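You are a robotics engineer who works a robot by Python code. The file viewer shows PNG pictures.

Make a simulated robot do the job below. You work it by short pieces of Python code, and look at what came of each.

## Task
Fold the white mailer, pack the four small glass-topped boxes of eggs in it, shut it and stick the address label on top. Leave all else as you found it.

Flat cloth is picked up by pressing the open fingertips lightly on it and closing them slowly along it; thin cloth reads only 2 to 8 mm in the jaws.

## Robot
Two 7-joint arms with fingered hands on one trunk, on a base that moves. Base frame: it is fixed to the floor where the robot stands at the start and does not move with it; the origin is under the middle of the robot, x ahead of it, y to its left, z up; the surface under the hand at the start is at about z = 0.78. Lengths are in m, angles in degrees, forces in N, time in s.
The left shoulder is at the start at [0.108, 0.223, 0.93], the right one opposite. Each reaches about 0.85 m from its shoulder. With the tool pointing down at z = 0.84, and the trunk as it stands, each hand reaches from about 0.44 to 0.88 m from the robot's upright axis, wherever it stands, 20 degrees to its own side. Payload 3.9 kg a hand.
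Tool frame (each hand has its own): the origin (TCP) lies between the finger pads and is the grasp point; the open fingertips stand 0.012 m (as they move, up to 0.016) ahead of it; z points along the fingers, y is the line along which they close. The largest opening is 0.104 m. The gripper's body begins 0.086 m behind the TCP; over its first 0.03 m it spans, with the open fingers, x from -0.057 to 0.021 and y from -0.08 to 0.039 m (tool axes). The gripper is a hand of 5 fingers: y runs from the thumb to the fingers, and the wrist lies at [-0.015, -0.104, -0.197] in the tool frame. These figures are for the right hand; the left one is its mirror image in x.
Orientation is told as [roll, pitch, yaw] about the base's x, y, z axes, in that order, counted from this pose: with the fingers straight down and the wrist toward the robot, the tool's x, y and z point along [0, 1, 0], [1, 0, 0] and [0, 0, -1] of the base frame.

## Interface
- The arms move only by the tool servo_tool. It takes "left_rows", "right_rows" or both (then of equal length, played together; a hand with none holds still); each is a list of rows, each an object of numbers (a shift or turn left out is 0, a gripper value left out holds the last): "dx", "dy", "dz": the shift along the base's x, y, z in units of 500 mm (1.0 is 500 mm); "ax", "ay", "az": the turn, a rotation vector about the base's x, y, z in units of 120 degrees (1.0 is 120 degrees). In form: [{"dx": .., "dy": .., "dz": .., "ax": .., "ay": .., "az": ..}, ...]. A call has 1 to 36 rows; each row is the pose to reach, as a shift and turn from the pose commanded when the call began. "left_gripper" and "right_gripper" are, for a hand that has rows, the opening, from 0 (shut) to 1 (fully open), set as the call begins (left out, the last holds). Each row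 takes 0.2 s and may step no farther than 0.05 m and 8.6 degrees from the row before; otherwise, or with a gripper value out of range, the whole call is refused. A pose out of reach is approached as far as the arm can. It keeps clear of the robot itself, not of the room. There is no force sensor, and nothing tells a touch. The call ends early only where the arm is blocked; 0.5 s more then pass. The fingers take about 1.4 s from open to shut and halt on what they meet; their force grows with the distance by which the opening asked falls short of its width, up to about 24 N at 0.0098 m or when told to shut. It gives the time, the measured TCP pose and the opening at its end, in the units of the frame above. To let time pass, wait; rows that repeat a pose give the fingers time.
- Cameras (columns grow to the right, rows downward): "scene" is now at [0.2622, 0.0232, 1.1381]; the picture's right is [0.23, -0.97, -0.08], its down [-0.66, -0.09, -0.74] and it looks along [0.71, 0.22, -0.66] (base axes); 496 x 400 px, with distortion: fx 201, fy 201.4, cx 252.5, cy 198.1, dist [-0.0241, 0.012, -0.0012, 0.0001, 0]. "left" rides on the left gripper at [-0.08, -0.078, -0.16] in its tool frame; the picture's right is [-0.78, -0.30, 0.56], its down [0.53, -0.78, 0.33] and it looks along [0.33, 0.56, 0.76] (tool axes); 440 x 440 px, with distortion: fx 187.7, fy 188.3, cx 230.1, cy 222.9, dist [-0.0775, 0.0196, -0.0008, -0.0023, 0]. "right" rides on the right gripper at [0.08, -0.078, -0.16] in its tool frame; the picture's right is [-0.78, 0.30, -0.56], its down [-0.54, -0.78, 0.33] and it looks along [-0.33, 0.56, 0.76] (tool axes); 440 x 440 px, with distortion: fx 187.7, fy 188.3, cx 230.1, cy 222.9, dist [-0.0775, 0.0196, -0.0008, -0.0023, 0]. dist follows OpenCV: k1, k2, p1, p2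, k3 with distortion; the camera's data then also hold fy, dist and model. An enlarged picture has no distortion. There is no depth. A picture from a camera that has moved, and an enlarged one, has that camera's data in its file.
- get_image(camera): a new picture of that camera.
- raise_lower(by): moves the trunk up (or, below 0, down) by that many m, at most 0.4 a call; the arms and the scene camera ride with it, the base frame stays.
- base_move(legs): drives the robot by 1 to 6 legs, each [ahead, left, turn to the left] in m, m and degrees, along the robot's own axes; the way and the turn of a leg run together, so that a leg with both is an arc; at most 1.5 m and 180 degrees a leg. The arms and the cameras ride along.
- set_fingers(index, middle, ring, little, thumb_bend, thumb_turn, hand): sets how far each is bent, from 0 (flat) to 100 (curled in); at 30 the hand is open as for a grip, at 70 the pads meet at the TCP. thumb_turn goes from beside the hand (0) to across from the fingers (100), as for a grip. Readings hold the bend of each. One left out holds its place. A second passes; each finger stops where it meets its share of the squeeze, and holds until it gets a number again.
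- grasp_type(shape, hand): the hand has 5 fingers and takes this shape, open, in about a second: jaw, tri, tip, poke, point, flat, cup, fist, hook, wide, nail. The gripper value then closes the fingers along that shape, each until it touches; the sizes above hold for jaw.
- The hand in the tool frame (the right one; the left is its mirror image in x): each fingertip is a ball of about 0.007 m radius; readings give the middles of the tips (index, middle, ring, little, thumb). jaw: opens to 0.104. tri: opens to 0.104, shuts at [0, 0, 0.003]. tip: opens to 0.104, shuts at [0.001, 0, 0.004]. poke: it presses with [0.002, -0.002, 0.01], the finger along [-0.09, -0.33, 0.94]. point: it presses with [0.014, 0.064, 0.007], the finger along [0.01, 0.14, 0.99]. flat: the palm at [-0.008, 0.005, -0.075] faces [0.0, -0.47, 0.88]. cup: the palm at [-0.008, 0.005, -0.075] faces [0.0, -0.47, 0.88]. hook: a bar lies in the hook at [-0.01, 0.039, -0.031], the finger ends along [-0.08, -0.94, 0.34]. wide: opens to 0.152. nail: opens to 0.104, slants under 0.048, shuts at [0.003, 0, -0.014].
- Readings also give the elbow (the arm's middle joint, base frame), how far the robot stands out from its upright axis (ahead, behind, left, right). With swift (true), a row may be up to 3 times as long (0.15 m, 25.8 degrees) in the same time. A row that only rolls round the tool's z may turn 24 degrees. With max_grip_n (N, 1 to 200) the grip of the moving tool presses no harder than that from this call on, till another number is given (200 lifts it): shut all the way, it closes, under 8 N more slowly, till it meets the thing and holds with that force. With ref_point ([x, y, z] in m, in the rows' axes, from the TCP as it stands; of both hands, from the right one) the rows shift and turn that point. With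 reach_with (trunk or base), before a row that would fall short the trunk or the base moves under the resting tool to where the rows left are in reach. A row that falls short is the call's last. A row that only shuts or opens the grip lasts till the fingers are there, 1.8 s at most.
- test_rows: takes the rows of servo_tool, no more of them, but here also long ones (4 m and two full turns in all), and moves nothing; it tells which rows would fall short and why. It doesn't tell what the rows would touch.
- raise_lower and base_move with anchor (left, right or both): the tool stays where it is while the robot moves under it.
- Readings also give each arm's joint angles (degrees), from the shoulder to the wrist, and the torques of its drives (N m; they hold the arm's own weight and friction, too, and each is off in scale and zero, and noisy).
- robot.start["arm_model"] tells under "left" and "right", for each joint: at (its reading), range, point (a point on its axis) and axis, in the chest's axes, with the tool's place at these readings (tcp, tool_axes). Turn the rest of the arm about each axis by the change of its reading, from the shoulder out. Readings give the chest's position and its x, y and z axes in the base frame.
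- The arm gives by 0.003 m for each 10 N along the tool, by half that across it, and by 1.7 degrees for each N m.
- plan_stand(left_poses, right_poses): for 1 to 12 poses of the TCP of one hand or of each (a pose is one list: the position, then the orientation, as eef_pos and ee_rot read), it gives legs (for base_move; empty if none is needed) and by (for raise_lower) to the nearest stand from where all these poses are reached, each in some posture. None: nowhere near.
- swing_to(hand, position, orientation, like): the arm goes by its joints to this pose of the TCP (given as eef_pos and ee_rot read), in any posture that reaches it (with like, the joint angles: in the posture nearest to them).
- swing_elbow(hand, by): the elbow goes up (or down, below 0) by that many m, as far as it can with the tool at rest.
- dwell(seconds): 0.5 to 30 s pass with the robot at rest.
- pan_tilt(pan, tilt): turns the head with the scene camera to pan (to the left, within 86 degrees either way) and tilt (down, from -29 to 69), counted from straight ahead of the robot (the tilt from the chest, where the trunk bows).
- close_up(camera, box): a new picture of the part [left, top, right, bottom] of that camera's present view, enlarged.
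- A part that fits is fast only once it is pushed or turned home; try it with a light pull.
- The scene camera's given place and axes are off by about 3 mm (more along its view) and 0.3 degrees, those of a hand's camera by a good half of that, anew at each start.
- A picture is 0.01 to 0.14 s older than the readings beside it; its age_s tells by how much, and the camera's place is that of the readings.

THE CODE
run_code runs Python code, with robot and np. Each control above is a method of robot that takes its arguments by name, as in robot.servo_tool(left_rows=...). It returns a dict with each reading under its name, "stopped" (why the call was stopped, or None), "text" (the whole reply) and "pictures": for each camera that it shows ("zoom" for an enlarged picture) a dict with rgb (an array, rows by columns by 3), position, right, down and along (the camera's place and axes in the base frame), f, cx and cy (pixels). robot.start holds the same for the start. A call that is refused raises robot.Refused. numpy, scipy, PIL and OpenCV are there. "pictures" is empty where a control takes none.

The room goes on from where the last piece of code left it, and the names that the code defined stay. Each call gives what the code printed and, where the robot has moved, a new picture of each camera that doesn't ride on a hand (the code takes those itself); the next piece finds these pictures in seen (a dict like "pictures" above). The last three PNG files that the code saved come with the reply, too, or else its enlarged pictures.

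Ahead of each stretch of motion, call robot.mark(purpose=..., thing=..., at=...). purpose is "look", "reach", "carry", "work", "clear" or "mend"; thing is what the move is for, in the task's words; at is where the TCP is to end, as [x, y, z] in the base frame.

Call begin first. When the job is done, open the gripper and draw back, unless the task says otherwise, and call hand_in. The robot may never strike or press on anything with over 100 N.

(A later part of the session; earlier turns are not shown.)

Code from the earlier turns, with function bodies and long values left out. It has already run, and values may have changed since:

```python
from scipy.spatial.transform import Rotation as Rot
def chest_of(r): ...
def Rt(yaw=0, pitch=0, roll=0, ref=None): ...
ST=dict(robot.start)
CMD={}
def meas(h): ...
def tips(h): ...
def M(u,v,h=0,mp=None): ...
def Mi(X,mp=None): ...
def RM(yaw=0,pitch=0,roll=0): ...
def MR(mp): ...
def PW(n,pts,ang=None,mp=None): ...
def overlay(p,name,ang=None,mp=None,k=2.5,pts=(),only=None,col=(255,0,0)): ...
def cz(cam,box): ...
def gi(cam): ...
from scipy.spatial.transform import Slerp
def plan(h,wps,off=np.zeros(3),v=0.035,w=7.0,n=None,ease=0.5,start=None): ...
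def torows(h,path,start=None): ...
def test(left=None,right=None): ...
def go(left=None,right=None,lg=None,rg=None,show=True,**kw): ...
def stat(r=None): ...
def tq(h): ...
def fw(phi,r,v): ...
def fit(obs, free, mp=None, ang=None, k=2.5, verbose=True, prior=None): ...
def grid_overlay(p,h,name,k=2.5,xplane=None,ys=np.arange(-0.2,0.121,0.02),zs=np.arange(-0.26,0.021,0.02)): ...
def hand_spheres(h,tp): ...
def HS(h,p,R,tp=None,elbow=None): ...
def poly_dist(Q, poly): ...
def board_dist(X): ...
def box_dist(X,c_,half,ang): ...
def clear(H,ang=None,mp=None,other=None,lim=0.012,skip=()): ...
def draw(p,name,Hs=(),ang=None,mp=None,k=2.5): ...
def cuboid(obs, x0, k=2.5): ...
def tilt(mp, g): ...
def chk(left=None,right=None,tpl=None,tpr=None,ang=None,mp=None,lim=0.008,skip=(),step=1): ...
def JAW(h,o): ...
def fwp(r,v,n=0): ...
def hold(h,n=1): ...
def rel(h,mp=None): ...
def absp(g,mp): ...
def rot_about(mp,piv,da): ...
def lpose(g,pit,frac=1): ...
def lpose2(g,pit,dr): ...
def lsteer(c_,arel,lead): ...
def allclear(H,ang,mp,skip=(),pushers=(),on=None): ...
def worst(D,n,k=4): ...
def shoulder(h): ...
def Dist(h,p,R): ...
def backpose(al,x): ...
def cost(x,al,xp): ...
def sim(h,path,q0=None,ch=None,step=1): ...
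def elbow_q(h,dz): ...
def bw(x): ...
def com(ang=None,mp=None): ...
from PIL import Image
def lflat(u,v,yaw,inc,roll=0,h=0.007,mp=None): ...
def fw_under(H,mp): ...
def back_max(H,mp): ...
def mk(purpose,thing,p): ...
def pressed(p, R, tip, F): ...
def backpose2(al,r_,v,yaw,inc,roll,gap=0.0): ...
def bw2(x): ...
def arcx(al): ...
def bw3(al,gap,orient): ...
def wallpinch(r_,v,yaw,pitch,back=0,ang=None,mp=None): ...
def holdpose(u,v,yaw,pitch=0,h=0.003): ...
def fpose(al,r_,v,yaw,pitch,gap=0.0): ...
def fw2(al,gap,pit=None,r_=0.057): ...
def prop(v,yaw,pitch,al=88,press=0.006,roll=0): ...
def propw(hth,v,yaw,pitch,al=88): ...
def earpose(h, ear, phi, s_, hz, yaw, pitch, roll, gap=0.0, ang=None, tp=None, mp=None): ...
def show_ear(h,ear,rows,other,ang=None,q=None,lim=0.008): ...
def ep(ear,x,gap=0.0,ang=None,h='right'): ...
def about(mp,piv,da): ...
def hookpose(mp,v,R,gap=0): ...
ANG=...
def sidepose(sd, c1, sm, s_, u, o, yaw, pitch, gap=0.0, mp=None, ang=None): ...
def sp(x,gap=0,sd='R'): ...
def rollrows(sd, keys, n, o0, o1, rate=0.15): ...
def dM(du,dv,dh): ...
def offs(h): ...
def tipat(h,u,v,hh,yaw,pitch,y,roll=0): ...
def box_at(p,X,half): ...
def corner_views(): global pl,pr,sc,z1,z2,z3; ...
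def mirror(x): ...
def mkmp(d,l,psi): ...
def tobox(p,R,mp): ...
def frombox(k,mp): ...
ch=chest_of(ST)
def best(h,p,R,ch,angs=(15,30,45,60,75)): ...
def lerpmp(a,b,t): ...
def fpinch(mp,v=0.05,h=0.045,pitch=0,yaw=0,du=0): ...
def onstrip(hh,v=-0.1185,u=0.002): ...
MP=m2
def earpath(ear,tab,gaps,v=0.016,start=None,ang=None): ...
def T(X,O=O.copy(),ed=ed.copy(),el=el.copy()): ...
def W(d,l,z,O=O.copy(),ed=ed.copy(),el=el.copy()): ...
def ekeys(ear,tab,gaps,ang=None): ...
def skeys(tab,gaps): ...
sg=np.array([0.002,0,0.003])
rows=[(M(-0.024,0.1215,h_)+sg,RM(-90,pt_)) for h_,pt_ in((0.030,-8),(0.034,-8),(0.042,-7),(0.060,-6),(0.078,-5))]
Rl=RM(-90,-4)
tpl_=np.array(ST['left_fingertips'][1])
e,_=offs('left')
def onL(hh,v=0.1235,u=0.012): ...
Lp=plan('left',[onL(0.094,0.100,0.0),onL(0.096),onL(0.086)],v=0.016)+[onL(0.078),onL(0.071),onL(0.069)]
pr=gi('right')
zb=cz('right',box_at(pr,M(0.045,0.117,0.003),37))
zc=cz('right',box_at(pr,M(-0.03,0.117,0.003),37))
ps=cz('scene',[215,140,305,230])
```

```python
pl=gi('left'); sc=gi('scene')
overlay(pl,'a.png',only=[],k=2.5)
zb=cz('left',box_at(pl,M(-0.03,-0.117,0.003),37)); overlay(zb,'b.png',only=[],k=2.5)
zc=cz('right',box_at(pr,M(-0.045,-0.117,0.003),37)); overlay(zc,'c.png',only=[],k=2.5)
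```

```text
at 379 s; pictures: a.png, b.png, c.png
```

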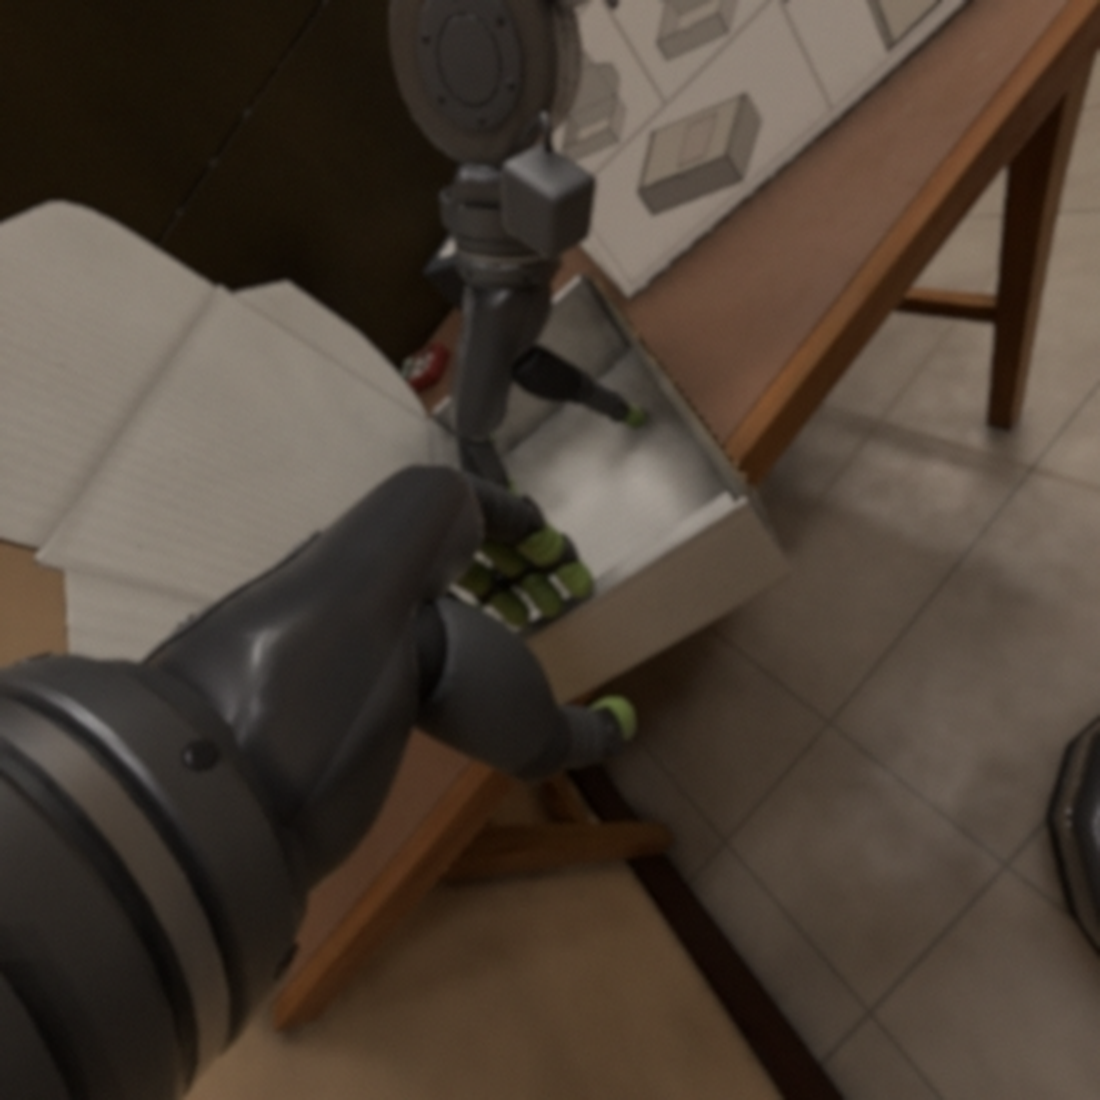

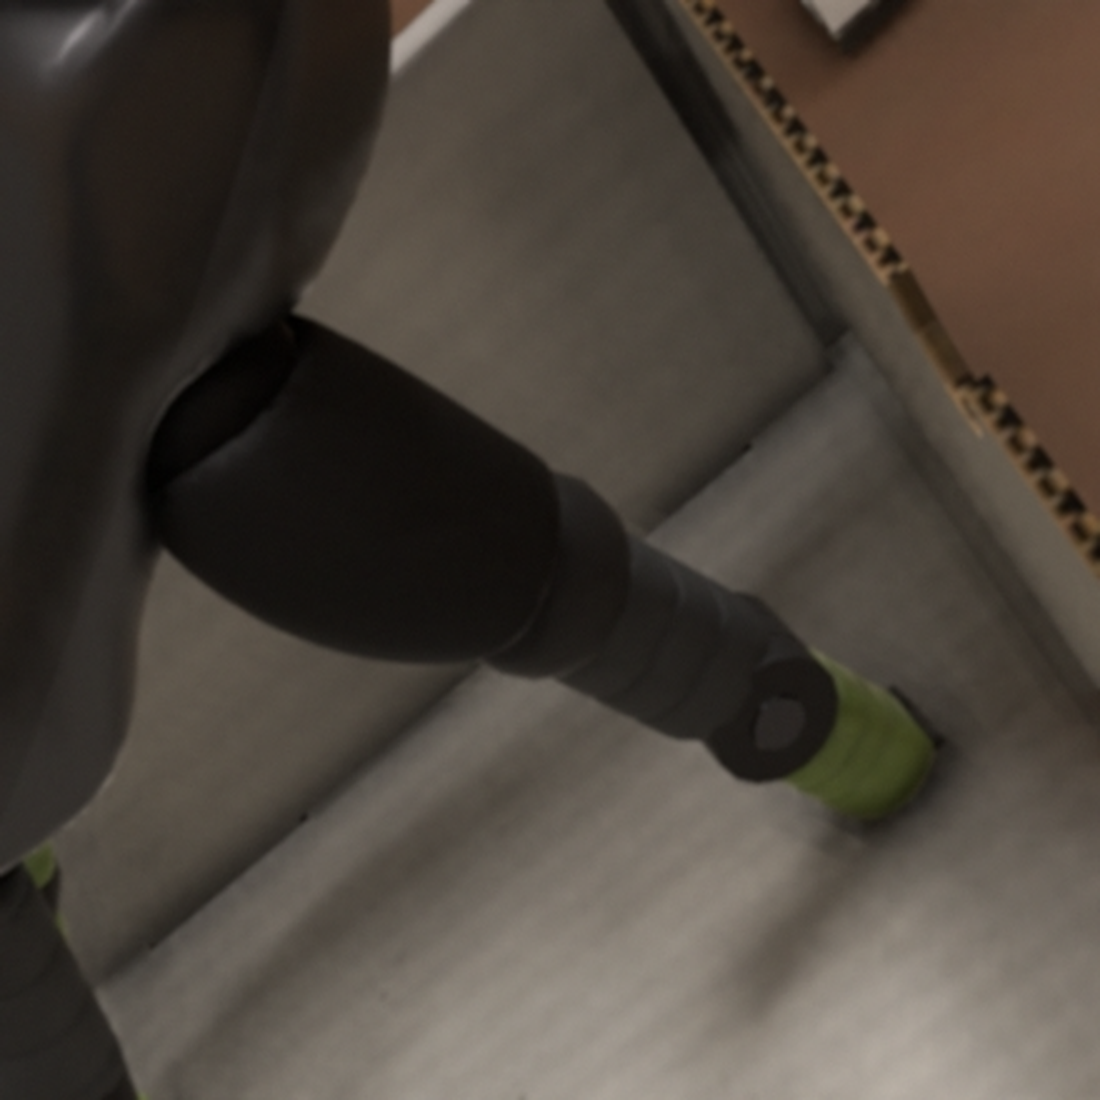

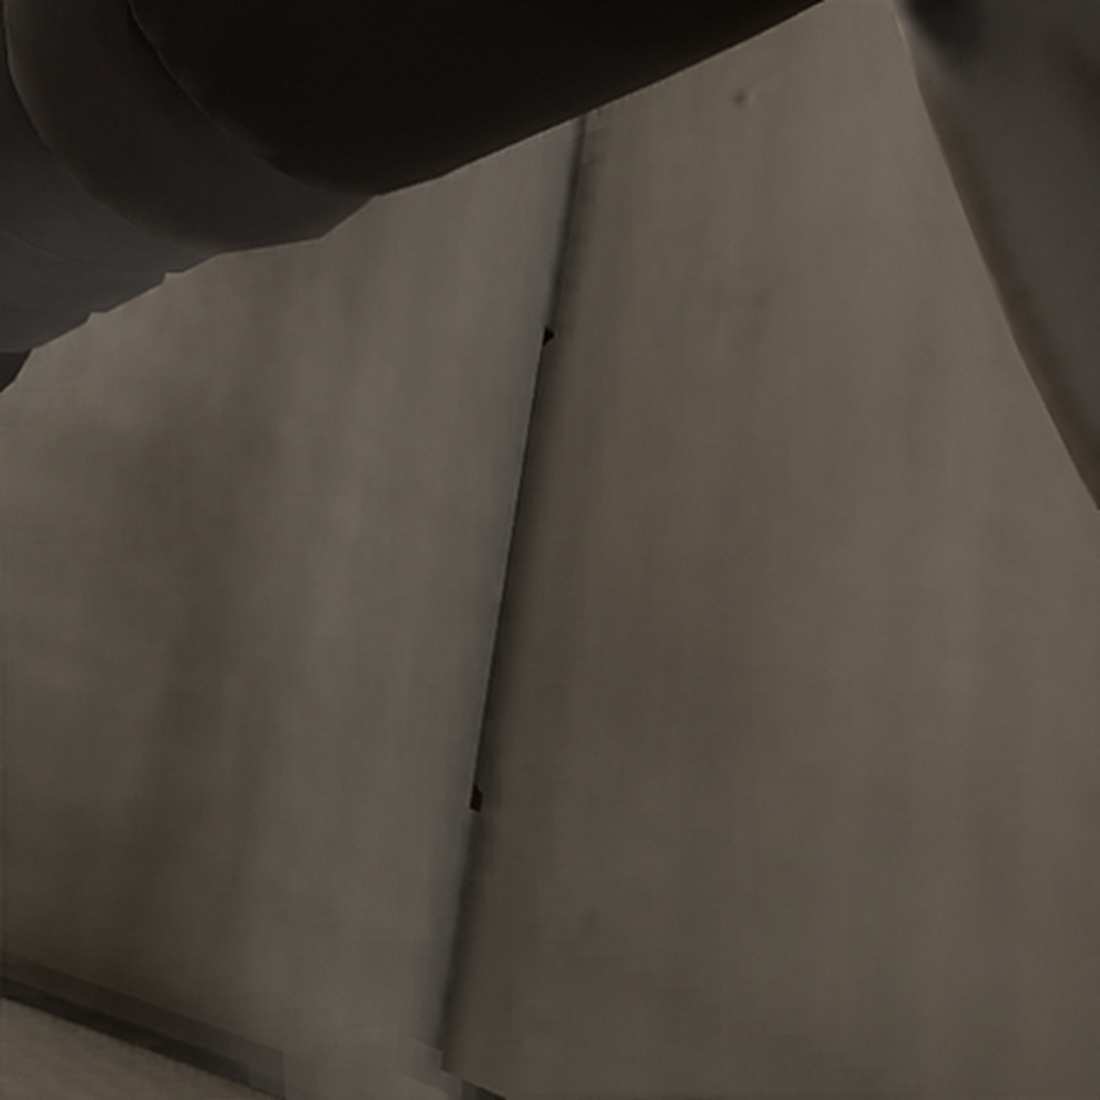

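```python
ANG.update(feL=90,beL=90,front=86,back=86)
def Rshake(h,tau,yaw=0,mp=None):
    sv=1 if h=='left' else -1; t_=np.radians(tau)
    z=np.array([0,-sv*np.cos(t_),-np.sin(t_)]); y=np.array([1.,0,0]); x=np.cross(y,z)
    return MR(mp or MP)@Rot.from_euler('z',yaw,degrees=True).as_matrix()@np.c_[x,y,z]
def thumbat(h,u,v,hh,R,o): return M(u,v,hh)-R@JAW(h,o)[4],R
print(Mi(PW('duL',[(0.2215,0.1155),(0.2215,0.178)])))
for tau in(15,30,45):
    Rh=Rshake('left',tau)
    for (u_,v_) in((0.112,0.168),(0.045,0.08)):
        k=thumbat('left',u_,v_,0.142,Rh,0.45); ok=best('left',*k,ch,angs=(15,40,65))
        print(tau,' | '.join('%d: l%.2f %s'%(a,T(v[3][3])[1],v[0].round().astype(int)) for a,v in ok.items()))
    print(clear(HS('left',*thumbat('left',0.112,0.168,0.142,Rh,0.45),JAW('left',0.45)),ANG,MP,HS('right',*meas('right')),lim=0.01))
    print(clear(HS('left',*thumbat('left',0.045,0.08,0.142,Rh,0.45),JAW('left',0.45)),{**ANG,'duL':135},MP,HS('right',*meas('right')),lim=0.02))
```

```text
[[0.0913 0.1155 0.1397]
 [0.0913 0.178  0.1397]]
15 15: l0.33 [  7  12   0 108  10 -34  84] | 40: l0.24 [ 10  31 -17 108  -8 -34 121] | 65: l0.17 [ 19  46 -37 108 -20 -39 151]
15 15: l0.34 [ 14   9 -18 103 -18 -38 110] | 40: l0.25 [ 23  26 -38 103 -24 -46 139] | 65: l0.19 [ 37  36 -59 103 -25 -53 159]
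{'duL:thumb': 3, 'duL:thumbT': 10}
{'lid:index': 8, 'lid:indexT': 5, 'lid:middle': 12, 'lid:middleT': 6, 'lid:ring': 13, 'lid:ringT': 8, 'lid:little': 9, 'lid:littleT': 8, 'duL:index': 11, 'duL:middle': 19, 'duL:little': 12, 'duL:littleT': 12, 'duL:thumb': 7, 'duL:thumbT': -3}
30 15: l0.32 [ 12  13  -2 112   6 -55  80] | 40: l0.22 [ 16  32 -19 112   3 -54 106] | 65: l0.15 [ 27  48 -40 112   1 -53 130]
30 15: l0.34 [ 20   8 -19 106 -12 -58  96] | 40: l0.25 [ 28  23 -36 106 -10 -62 117] | 65: l0.19 [ 42  35 -57 106  -6 -64 138]
{'duL:thumb': 1, 'duL:thumbT': 10}
{'lid:palm': 13, 'lid:index': 6, 'lid:indexT': 5, 'lid:middle': 12, 'lid:middleT': 6, 'lid:ring': 13, 'lid:ringT': 8, 'lid:little': 11, 'lid:littleT': 7, 'duL:palm': 12, 'duL:index': 9, 'duL:middle': 17, 'duL:ring': 18, 'duL:ringT': 19, 'duL:little': 14, 'duL:littleT': 10, 'duL:thumb': 7, 'duL:thumbT': -3}
45 15: l0.31 [ 20  13  -6 111   1 -74  75] | 40: l0.22 [ 25  31 -22 111   8 -73  96] | 65: l0.15 [ 38  47 -45 111  13 -69 117]
45 15: l0.34 [ 28   6 -21 104 -11 -76  87] | 40: l0.25 [ 37  22 -40 104  -1 -79 107] | 65: l0.19 [ 50  32 -58 104   7 -78 123]
{'duL:thumb': -2, 'duL:thumbT': 10}
{'lid:palm': 0, 'lid:index': -2, 'lid:indexT': 5, 'lid:middle': 11, 'lid:middleT': 6, 'lid:ring': 12, 'lid:ringT': 8, 'lid:little': 13, 'lid:littleT': 8, 'duL:palm': -1, 'duL:index': 1, 'duL:middle': 13, 'duL:ring': 16, 'duL:ringT': 16, 'duL:little': 16, 'duL:littleT': 11, 'duL:thumb': 5, 'duL:thumbT': -3}
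at 379 s; pictures: none, as the robot has not moved
```

```python
Rh=Rshake('left',30); pc,Rc=CMD['left']
sl=Slerp([0,1],Rot.from_matrix([Rc,Rh]))
def tk(u_,v_,hh=0.142,o=0.45): 
    k=thumbat('left',u_,v_,hh,Rh,o); return (k[0]+sg,k[1])
La=[(pc+np.array([0,0,0.018]),Rc)]
La+=plan('left',[(M(0.002,0.17,0.115),sl(0.08).as_matrix()),(M(0.04,0.225,0.135),sl(0.45).as_matrix()),(M(0.105,0.228,0.148),sl(0.85).as_matrix()),tk(0.118,0.2,0.146),tk(0.116,0.168)],v=0.03,w=8,start=La[0],ease=0.6)
Lb=plan('left',[tk(0.09,0.167),tk(0.068,0.160),tk(0.052,0.146),tk(0.044,0.127)],v=0.014,start=La[-1],ease=0.6)
print(len(La),len(Lb))
chk(La,None,tpl=JAW('left',0.45),lim=0.012); sim('left',La+Lb,step=4)
print(robot.test_rows(left_rows=torows('left',La+Lb))['text'][:200])
```

```text
16 8
0 {'L': {'outL:indexT': 9, 'outL:middleT': 9, 'stL:indexT': 4, 'stL:middleT': 4, 'stL:ringT': 8, 'inL:indexT': 7, 'inL:middleT': 7, 'inL:ringT': 11}}
4 {'L': {'duL:little': 10}}
5 {'L': {'duL:ring': 9}}
15 {'L': {'duL:thumb': 4}}
end q {'left': array([ 35.,  52., -49., 110.,   1., -53., 137.]), 'right': array([ 70.,   5., -86.,  33.,  96., -40., -32.])}
0 [ 73.  46. -87. 106.  56. -46.  29.] [-0.39  0.13  1.11] 
4 [ 62.  61. -77. 119.  40. -40.  60.] [-0.48  0.1   1.1 ] 
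8 [ 43.  69. -62. 124.  16. -38. 102.] [-0.54  0.1   1.09] 
12 [ 31.  64. -50. 121.   1. -47. 133.] [-0.55  0.11  1.05] 
16 [ 35.  51. -49. 111.   0. -54. 137.] [-0.5   0.14  1.01] 
20 [ 34.  46. -51. 116.  -4. -62. 138.] [-0.48  0.15  0.99] 
23 [ 36.  41. -53. 114.  -6. -65. 136.] [-0.46  0.17  0.98] 
min elbow l 0.094
every row is in reach
left fingertips at the last pose, as now bent (base frame): [[0.435, 0.328, 0.929], [0.426, 0.334, 0.916], [0.42, 0.342, 0.903], [0.408, 0.355, 0.896], [0.392, 0.284, 0.925]]
at 379 s; pictures: scene
```

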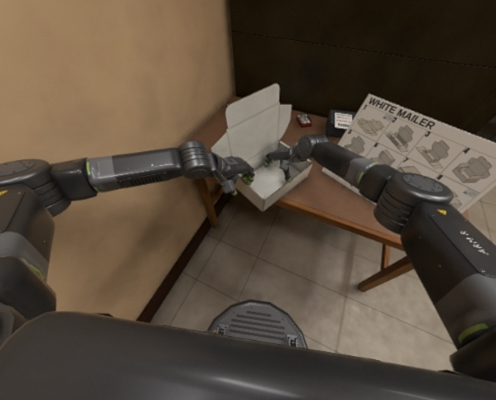

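```python
mk('reach','left dust flap of the lid',La[-1][0])
r=go(left=La)
print(Mi(tips('left')).round(4))
mk('work','left dust flap of the lid',Lb[-1][0])
r=go(left=Lb)
print(Mi(tips('left')).round(4))
ANG['duL']=80
ps=cz('scene',[190,95,320,225]); overlay(ps,'a.png',ANG,MP,k=2.5,only=['lid','tuck','duL','duR','back','outL'])
pl=gi('left'); overlay(pl,'b.png',ANG,MP,k=2.5,only=['lid','tuck','duL','duR','back','outL'])
```

```text
left T [-0.0225  0.2398  0.9255] err mm [-4.5 -0.3 -4.6] deg [-0.6 -0.2 -0.5] w 0.047 elb [-0.5   0.13  1.02] q [ 36  54 -52 111   0 -52 140]
right T [0.1147 0.4525 0.7922] err mm [-1.5  6.  15.6] deg [ 0.9 -1.8  0. ] w 0.0956 elb [-0.11  0.78  1.07] q [ 72   9 -89  42  93 -37 -25]
t 382.6 
[[0.1768 0.1657 0.1449]
 [0.1758 0.1743 0.1303]
 [0.1771 0.1854 0.1181]
 [0.1791 0.2034 0.111 ]
 [0.1131 0.1699 0.1405]]
left T [-0.0136  0.3187  0.9275] err mm [-4.   3.2 -2.6] deg [-0.3 -0.2 -0.5] w 0.0458 elb [-0.46  0.16  0.98] q [ 37  43 -55 115  -6 -64 139]
right T [0.1146 0.4527 0.7922] err mm [-1.6  5.9 15.6] deg [ 0.6 -1.8  0.1] w 0.094 elb [-0.11  0.78  1.07] q [ 72   9 -89  42  93 -38 -25]
t 384.7 
[[0.1078 0.1265 0.147 ]
 [0.1068 0.1352 0.1324]
 [0.1081 0.1463 0.1203]
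 [0.1101 0.1644 0.1132]
 [0.048  0.1308 0.1427]]
at 386 s; pictures: scene, a.png, b.png
```

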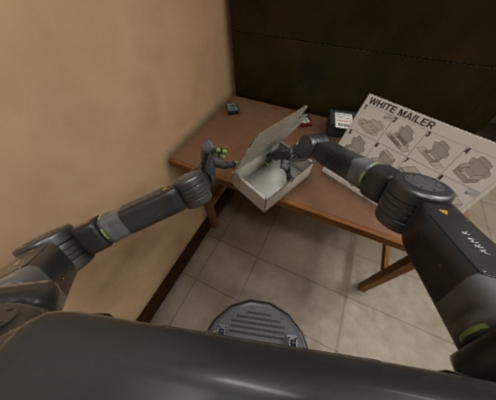

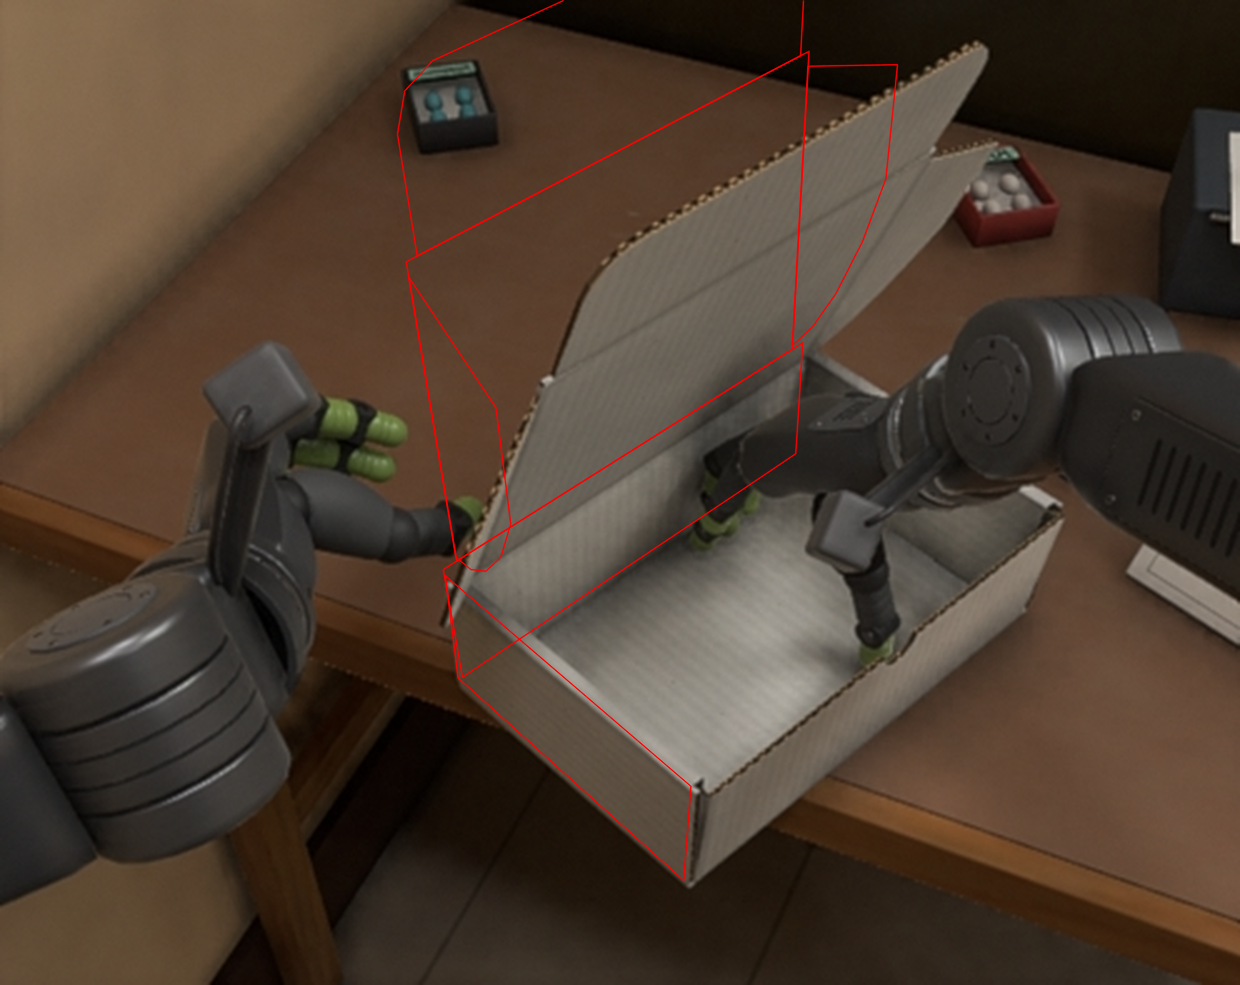

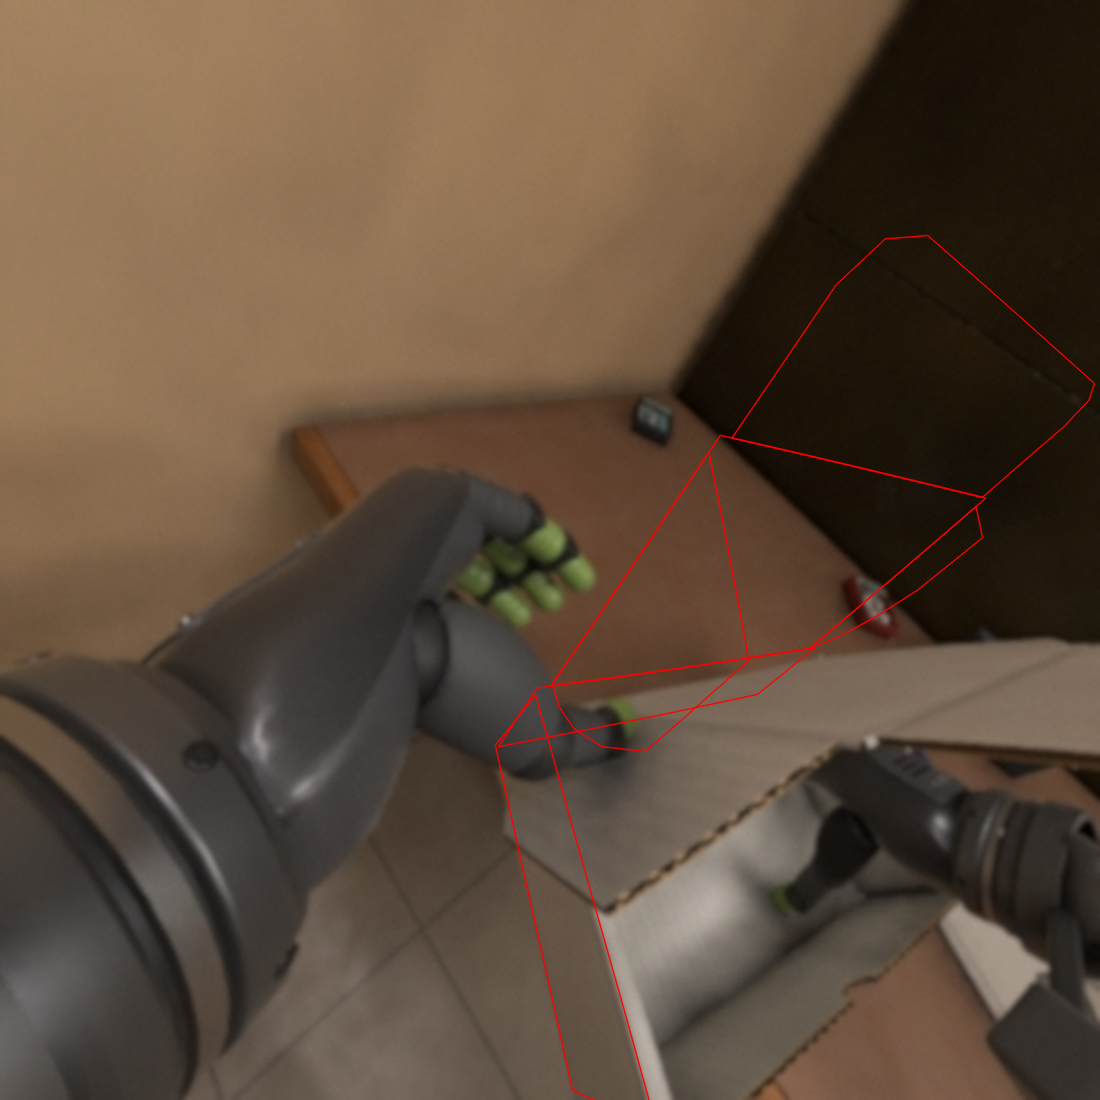

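```python
obs=[(ps,'lid',(0.3158,0.1205),(543,380)),(ps,'lid',(0.3158,-0.1205),(934,151)),(ps,'duR',(0.286,-0.1806),(997,144)),(pl,'duL',(0.286,0.1806,-0.003),(607,912)),(pl,'duL',(0.2268,0.1806,-0.003),(503,833)),(pl,'lid',(0.3158,0.1205),(872,741)),(ps,'tuck',(0.386,-0.095),(980,43))]
m_,a_=fit(obs,['lid','duL','tuck','duR'],MP,{**ANG,'lid':35,'duL':15,'back':89})
print(clear(HS('right',*meas('right')),a_,MP,lim=0.03,skip=('floor',)))
A1={**ANG,'duL':5,'lid':4,'back':87}
def toppinch(h,v,pitch=-5,a=0.176,ang=None,mp=None):
    return PW('tuck',[(0.1565+a,v,-0.0015)],ang or ANG,mp)[0],Rt(0,pitch,0,ref=(mp or MP)['a'])
for pi_ in(0,-10,-20):
    k=toppinch('right',0.05,pi_,ang=A1); print(Mi(k[0]),T(k[0])); ok=best('right',*k,ch,angs=(15,40,65))
    print(' | '.join('%d: %s %s'%(a,T(v[3][3]).round(2),v[0].round().astype(int)) for a,v in ok.items()))
    H=HS('right',*k,JAW('right',0.02),ok[40][3][3]); print(clear(H,A1,MP,lim=0.012))
    for kk in(tk(0.116,0.168,0.185),tk(0.044,0.127,0.185),tk(0.044,0.08,0.17)):
        Hl=HS('left',*kk,JAW('left',0.45)); D=(np.linalg.norm(H[1][:,None]-Hl[1][None],axis=-1)-H[2][:,None]-Hl[2][None]); i,j=np.unravel_index(D.argmin(),D.shape); print(round(D.min(),3),H[0][i],Hl[0][j],end=' ; ')
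    print()
```

```text
{'lid': 28.4, 'duL': 36.6, 'tuck': -15.3, 'duR': -6.2} res [  0.8  12.7  10.2   5.    1.   -0.9   1.   -2.5   3.8  -0.8 -16.7  -7.5  -0.3   0.3] centreT [0.079  0.4413 0.7836] rel 66.9
{'front:thumb': 22, 'front:thumbT': 18, 'back:index': 14, 'back:indexT': 13, 'back:middle': 11, 'back:middleT': 13, 'back:ring': 11, 'back:ringT': 11, 'back:little': 20, 'back:littleT': 15, 'lid:middle': 26, 'lid:ring': 27, 'stR:little': 27, 'inR:palm': 28, 'inR:little': 25, 'inR:littleT': 29, 'table:index': 13, 'table:indexT': 3, 'table:middle': 15, 'table:middleT': 3, 'table:ring': 18, 'table:ringT': 7, 'table:littleT': 26, 'table:thumb': 13, 'table:thumbT': 1}
[0.0839 0.05   0.2509] [0.0658 0.3445 1.0345]
15: [-0.13  0.68  1.14] [ 82  -8 -50  43  57 -73  -9] | 40: [-0.13  0.68  1.13] [ 81 -10 -43  43  51 -75 -10] | 65: [-0.12  0.69  1.16] [ 86  -6 -61  43  67 -69  -6]
{'lid:indexT': 7, 'lid:middleT': 7, 'lid:ringT': 11, 'lid:thumbT': 8, 'tuck:index': 5, 'tuck:indexT': -1, 'tuck:middle': 8, 'tuck:middleT': -1, 'tuck:ring': 8, 'tuck:ringT': 1, 'tuck:little': 5, 'tuck:littleT': 0, 'tuck:thumb': 8, 'tuck:thumbT': 0}
0.113 indexT thumbT ; 0.072 indexT indexT ; 0.053 cam cam ; 
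[0.0839 0.05   0.2509] [0.0658 0.3445 1.0345]
15: [-0.12  0.72  1.1 ] [ 74  -3 -46  58  52 -68  -6] | 40: [-0.12  0.71  1.09] [ 73  -4 -44  58  51 -69  -6] | 65: [-0.11  0.74  1.13] [ 81   2 -61  58  65 -60  -1]
{'lid:indexT': 9, 'lid:middleT': 9, 'lid:thumbT': 6, 'tuck:palm': 10, 'tuck:index': 4, 'tuck:indexT': 0, 'tuck:middle': 7, 'tuck:middleT': 0, 'tuck:ring': 7, 'tuck:ringT': 0, 'tuck:little': -2, 'tuck:littleT': -2, 'tuck:thumb': 9, 'tuck:thumbT': -1}
0.113 indexT thumbT ; 0.065 cam cam ; 0.04 cam cam ; 
[0.0839 0.05   0.2509] [0.0658 0.3445 1.0345]
15: [-0.13  0.73  1.05] [ 66  -1 -40  68  47 -62  -7] | 40: [-0.13  0.74  1.06] [ 67   1 -44  68  50 -60  -5] | 65: [-0.1   0.77  1.11] [ 77   8 -64  68  63 -49   4]
{'lid:indexT': 10, 'lid:middleT': 10, 'lid:thumbT': 4, 'tuck:palm': 9, 'tuck:index': 0, 'tuck:indexT': 0, 'tuck:middle': 3, 'tuck:middleT': 0, 'tuck:ring': 2, 'tuck:ringT': 0, 'tuck:little': -6, 'tuck:littleT': -5, 'tuck:thumb': 10, 'tuck:thumbT': -2}
0.114 indexT thumbT ; 0.064 cam cam ; 0.035 cam cam ;
at 386 s; pictures: none, as the robot has not moved
```

```python
import inspect
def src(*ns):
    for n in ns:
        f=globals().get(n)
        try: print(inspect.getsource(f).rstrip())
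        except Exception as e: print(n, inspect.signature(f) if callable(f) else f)
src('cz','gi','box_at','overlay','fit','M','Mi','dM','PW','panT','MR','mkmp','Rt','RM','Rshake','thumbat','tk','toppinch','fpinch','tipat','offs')
```

```text
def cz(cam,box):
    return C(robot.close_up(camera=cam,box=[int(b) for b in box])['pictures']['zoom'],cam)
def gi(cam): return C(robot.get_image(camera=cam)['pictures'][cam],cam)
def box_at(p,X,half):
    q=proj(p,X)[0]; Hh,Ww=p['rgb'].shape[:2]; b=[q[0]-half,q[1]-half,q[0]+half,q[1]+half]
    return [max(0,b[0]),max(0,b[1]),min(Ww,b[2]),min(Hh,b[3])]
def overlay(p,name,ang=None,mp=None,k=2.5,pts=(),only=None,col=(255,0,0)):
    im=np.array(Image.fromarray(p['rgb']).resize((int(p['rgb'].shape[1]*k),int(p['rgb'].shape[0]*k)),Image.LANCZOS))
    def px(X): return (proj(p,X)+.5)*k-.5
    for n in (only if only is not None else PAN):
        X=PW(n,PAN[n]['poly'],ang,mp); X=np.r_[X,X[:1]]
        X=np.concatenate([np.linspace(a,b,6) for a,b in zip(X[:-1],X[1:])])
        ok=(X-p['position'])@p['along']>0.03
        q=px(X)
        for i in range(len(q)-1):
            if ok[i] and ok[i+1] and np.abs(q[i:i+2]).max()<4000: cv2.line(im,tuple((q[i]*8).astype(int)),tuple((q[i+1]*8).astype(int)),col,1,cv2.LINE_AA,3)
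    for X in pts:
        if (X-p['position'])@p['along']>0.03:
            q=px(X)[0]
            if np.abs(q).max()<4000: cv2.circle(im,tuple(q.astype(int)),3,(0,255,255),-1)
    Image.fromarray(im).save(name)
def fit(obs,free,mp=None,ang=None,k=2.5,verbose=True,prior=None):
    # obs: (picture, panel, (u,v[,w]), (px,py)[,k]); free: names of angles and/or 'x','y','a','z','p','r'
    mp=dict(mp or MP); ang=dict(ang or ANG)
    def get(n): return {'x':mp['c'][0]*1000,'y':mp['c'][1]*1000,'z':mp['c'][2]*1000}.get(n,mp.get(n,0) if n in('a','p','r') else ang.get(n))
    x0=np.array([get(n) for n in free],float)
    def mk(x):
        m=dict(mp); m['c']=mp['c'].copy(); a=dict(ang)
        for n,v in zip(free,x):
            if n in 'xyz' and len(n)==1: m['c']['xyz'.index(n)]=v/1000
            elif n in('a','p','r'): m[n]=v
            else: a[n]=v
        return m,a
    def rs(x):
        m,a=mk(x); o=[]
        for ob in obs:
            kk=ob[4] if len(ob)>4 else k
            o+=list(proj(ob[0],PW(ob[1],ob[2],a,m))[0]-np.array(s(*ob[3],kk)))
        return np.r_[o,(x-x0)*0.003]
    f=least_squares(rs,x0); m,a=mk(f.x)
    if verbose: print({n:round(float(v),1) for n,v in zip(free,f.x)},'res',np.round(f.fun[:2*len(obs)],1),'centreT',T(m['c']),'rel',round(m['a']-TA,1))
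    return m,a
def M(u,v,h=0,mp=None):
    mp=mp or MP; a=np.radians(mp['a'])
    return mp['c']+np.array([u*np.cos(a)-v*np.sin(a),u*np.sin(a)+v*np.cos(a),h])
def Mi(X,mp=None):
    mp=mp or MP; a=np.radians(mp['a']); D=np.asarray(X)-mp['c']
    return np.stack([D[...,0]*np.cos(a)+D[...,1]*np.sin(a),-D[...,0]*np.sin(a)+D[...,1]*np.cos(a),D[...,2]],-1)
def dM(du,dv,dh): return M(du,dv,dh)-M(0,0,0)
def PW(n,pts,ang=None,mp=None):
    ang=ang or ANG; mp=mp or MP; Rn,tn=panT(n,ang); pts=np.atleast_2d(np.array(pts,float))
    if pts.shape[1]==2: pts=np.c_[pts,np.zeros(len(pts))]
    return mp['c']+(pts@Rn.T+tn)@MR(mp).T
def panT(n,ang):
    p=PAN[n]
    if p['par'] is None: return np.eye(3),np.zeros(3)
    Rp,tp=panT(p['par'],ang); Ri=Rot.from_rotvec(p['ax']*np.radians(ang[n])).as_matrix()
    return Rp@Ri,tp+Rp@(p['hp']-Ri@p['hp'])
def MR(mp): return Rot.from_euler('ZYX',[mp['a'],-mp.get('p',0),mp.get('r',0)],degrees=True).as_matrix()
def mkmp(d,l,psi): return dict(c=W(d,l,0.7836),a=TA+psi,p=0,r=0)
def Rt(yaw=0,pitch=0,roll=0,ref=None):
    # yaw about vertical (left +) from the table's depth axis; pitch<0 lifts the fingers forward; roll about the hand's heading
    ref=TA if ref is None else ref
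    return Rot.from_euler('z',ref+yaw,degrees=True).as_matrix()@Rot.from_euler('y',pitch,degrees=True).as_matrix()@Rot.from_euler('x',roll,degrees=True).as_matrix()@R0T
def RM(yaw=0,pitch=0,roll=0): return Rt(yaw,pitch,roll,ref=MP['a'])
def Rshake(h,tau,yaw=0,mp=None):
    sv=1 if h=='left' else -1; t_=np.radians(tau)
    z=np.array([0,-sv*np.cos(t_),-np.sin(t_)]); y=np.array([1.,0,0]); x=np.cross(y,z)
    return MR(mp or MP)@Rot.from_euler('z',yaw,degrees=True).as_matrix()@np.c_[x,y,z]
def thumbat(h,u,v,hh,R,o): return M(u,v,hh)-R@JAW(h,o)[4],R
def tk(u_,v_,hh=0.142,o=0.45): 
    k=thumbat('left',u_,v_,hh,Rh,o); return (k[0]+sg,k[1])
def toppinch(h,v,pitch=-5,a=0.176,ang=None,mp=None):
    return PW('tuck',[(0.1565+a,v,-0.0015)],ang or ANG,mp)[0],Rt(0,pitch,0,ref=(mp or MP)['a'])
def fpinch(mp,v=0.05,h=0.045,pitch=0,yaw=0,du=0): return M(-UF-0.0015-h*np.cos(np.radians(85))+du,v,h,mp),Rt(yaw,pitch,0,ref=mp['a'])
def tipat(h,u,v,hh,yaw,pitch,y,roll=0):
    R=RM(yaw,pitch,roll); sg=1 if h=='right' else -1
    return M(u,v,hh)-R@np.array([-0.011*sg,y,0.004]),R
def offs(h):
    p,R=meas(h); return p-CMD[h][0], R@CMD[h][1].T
at 386 s; pictures: none, as the robot has not moved
```

```python
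stat()
ps=gi('scene'); pl=gi('left'); pr=gi('right')
def big(p,name,k=2): Image.fromarray(p['rgb']).resize((int(p['rgb'].shape[1]*k),int(p['rgb'].shape[0]*k)),Image.LANCZOS).save(name)
z=cz('scene',[170,80,350,260]); big(z,'a.png',2); big(pl,'b.png',2); big(pr,'c.png',2)
print(z['rgb'].shape)
```

```text
left T [-0.0136  0.3187  0.9275] err mm [-4.   3.2 -2.6] deg [-0.3 -0.2 -0.5] w 0.0458 elb [-0.46  0.16  0.98] q [ 37  43 -55 115  -6 -64 139]
right T [0.1146 0.4527 0.7922] err mm [-1.6  5.9 15.6] deg [ 0.6 -1.8  0.1] w 0.094 elb [-0.11  0.78  1.07] q [ 72   9 -89  42  93 -38 -25]
(394, 496, 3)
at 388 s; pictures: a.png, b.png, c.png
```

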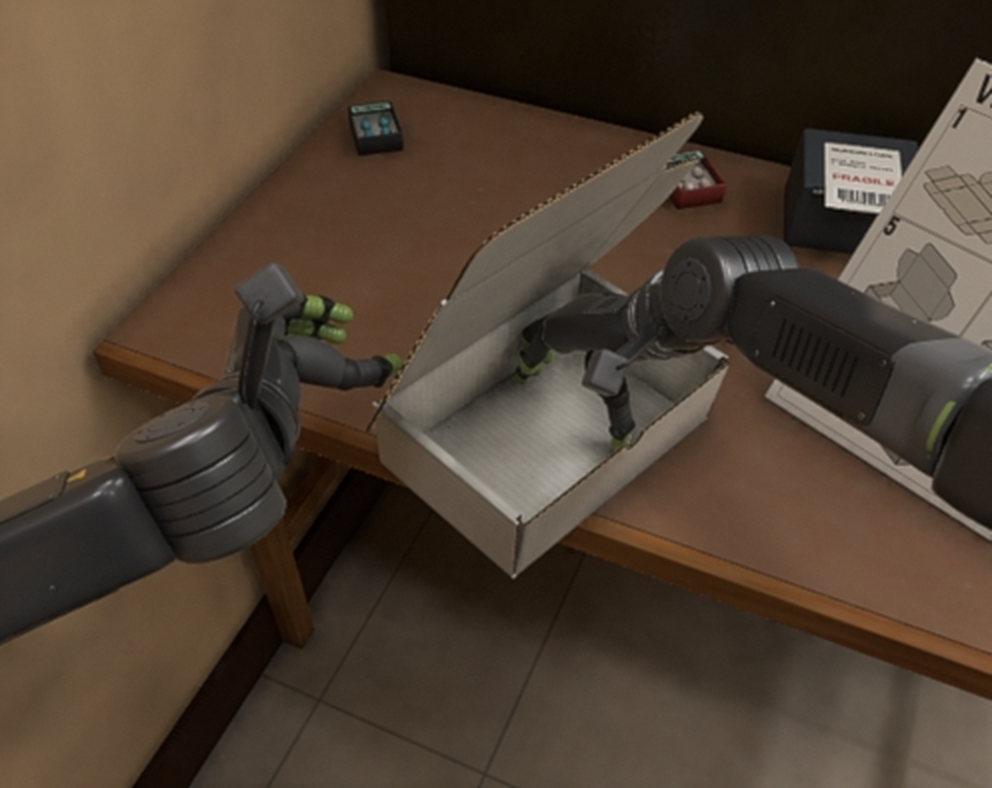

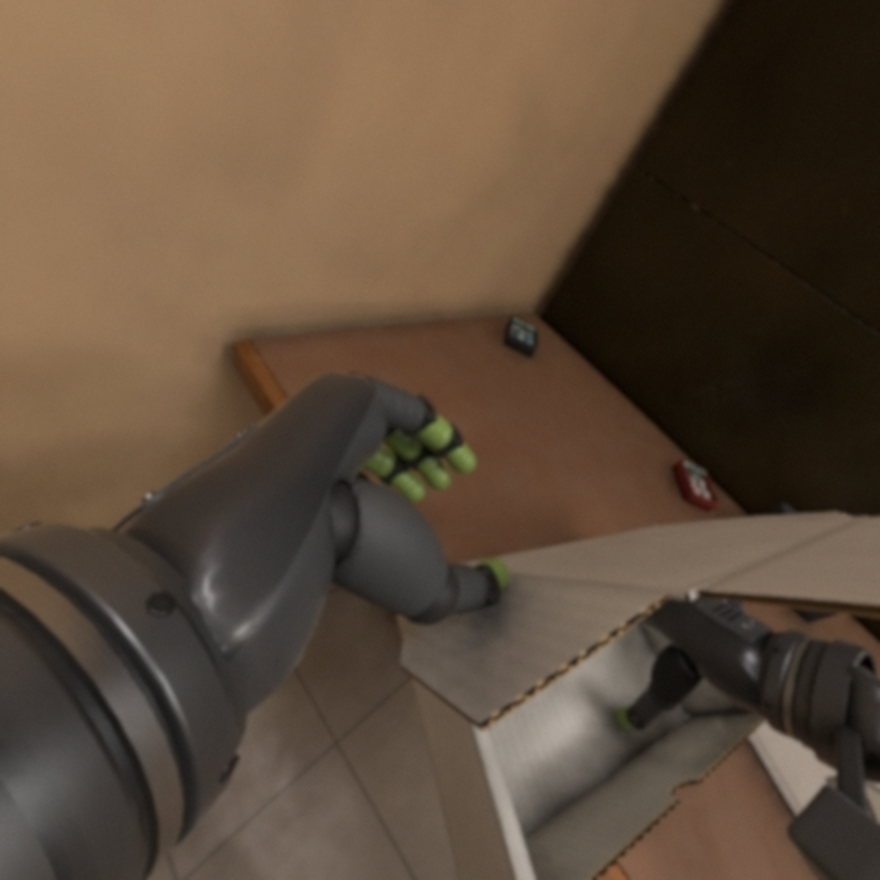

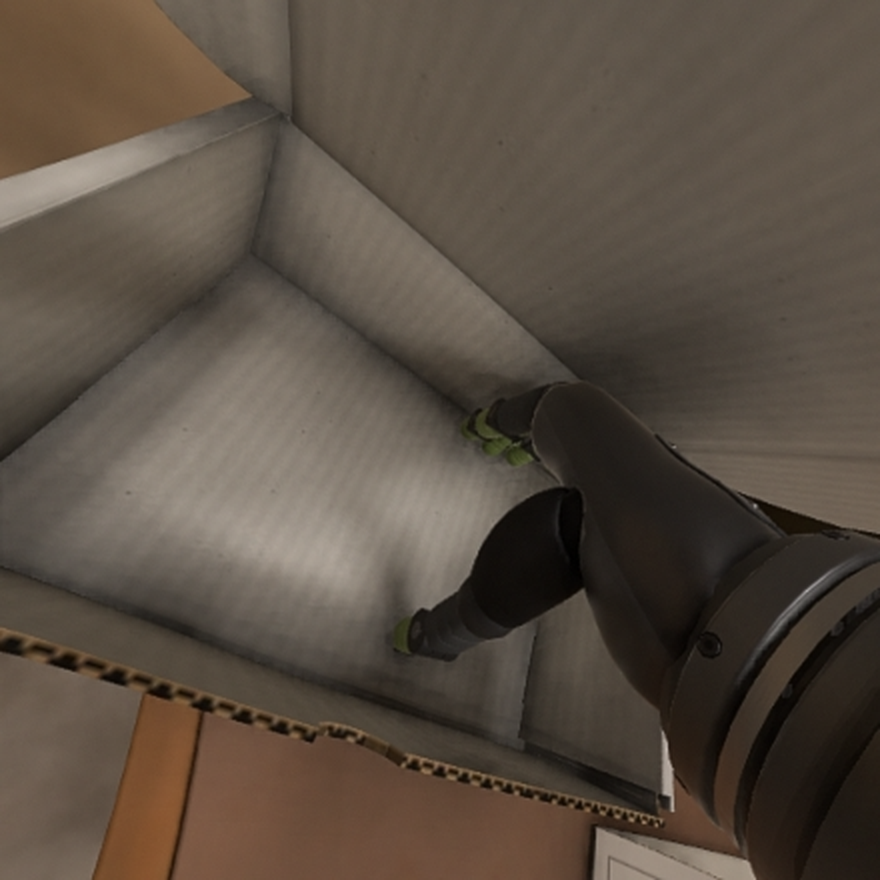

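```python
ANG.update(A1); ch=chest_of(ST)
pL=plan('left',[tk(0.072,0.150,0.150),tk(0.095,0.165,0.165),tk(0.116,0.168,0.176)],v=0.02)
pR0=hold('right',2)
up=[(M(-0.002,-0.04,0.03),RM(0,0)),(M(0.0,-0.02,0.16),RM(0,-2)),(M(0.01,0.02,0.30),RM(0,-5)),(M(0.045,0.04,0.335),RM(0,-5)),(M(0.075,0.04,0.335)+sg,RM(0,-5))]
pR=pR0+plan('right',up,v=0.04)
print(len(pL),len(pR))
chk(pL,pR,None,JAW('right',0.6),ang=lambda i:dict(ANG,lid=max(6,33-9*i)),lim=0.012)
sim('right',pR,step=3)
test(pL,pR)
```

```text
6 13
0 {'L': {'lid:thumbT': 9, 'duL:thumb': -3, 'duL:thumbT': 0}, 'R': {'floor:index': -8, 'floor:indexT': 1, 'floor:middle': -8, 'floor:middleT': 1, 'floor:ring': -5, 'floor:ringT': -3, 'floor:little': 12, 'floor:littleT': 2, 'floor:thumb': -7, 'floor:thumbT': -1, 'table:index': -5, 'table:indexT': -7, 'table:middle': -5, 'table:middleT': -7, 'table:ring': -1, 'table:ringT': -7, 'table:littleT': 5, 'table:thumb': -4, 'table:thumbT': -8}}
1 {'L': {'duL:thumb': -3, 'duL:thumbT': 3}, 'R': {'floor:index': -8, 'floor:indexT': 1, 'floor:middle': -8, 'floor:middleT': 1, 'floor:ring': -5, 'floor:ringT': -3, 'floor:little': 12, 'floor:littleT': 2, 'floor:thumb': -7, 'floor:thumbT': -1, 'table:index': -5, 'table:indexT': -7, 'table:middle': -5, 'table:middleT': -7, 'table:ring': -1, 'table:ringT': -7, 'table:littleT': 5, 'table:thumb': -4, 'table:thumbT': -8}}
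2 {'L': {'duL:thumb': -2, 'duL:thumbT': 7}, 'R': {'floor:index': 12, 'floor:indexT': 2, 'floor:middle': 12, 'floor:middleT': 2, 'floor:ringT': 6, 'floor:thumbT': 2, 'table:indexT': 5, 'table:middleT': 5, 'table:ringT': 9, 'table:thumbT': 5}}
3 {'L': {'duL:thumb': -1, 'duL:thumbT': 9}}
8 {'R': {'tuck:middle': 9}}
9 {'R': {'tuck:middle': 10}}
10 {'R': {'tuck:indexT': 7, 'tuck:middleT': 7, 'tuck:ringT': 11}}
end q {'left': array([ 40.,  54., -51., 114.,   6., -56., 136.]), 'right': array([102.,   1., -83.,  45.,  96., -61.,  -5.])}
0 [ 71.   5. -87.  34.  96. -40. -32.] [-0.12  0.76  1.06] 
3 [ 77.  12. -89.  48.  92. -42. -19.] [-0.1   0.79  1.1 ] 
6 [ 88.  17. -89.  63.  90. -49.  -6.] [-0.09  0.82  1.16] 
9 [ 98.  17. -86.  68.  92. -56.   2.] [-0.09  0.82  1.22] 
12 [102.   1. -83.  45.  96. -61.  -5.] [-0.12  0.73  1.24] 
min elbow l 0.725
every row is in reach
left fingertips at the last pose, as now bent (base frame): [[0.45, 0.411, 0.963], [0.444, 0.416, 0.949], [0.435, 0.424, 0.937], [0.423, 0.437, 0.93], [0.408, 0.366, 0.959]]
right fingertips at the last pose, as now bent (base frame): [[0.512, 0.298, 1.121], [0.526, 0.288, 1.12], [0.539, 0.277, 1.124], [0.548, 0.264, 1.143], [0.442, 0.205, 1.114]]
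at 390 s; pictures: scene
```

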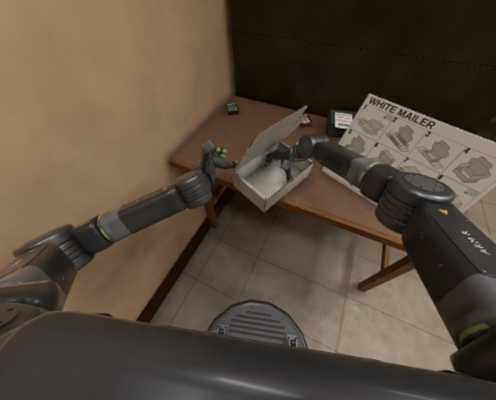

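```python
pL=plan('left',[tk(0.072,0.150,0.150),tk(0.097,0.165,0.165),tk(0.118,0.168,0.176)],v=0.022)
up=[(M(-0.004,-0.04,0.03),RM(0,0)),(M(-0.012,-0.02,0.16),RM(0,-2)),(M(-0.014,0.02,0.29),RM(0,-5)),(M(0.005,0.035,0.33),RM(0,-5)),(M(0.04,0.04,0.338)+sg,RM(0,-5))]
pR=hold('right',3)+plan('right',up,v=0.04)
mk('mend','lid of the mailer',pR[-1][0])
r=go(pL,pR,rg=0.6)
ps=gi('scene'); pl=gi('left'); pr=gi('right')
z=cz('scene',[180,80,340,240]); overlay(z,'a.png',k=2,only=['lid','tuck','duL','duR','back','front','outL','outR']); overlay(pl,'b.png',k=2,only=['lid','tuck','duL','duR','back','front','outL']); overlay(pr,'c.png',k=2,only=['lid','tuck','duL','duR','back','front','outL'])
```

```text
left T [-0.0199  0.2358  0.9606] err mm [-2.1  1.3 -3.5] deg [-0.5  0.2  0. ] w 0.0473 elb [-0.5   0.12  1.03] q [ 40  55 -51 115   5 -55 138]
right T [0.0557 0.3888 1.1216] err mm [-4.1  0.6 -3. ] deg [-0.9  0.5 -0.2] w 0.0614 elb [-0.1   0.78  1.25] q [103  10 -85  62  94 -60   4]
t 393.9
at 394 s; pictures: scene, a.png, b.png, c.png
```

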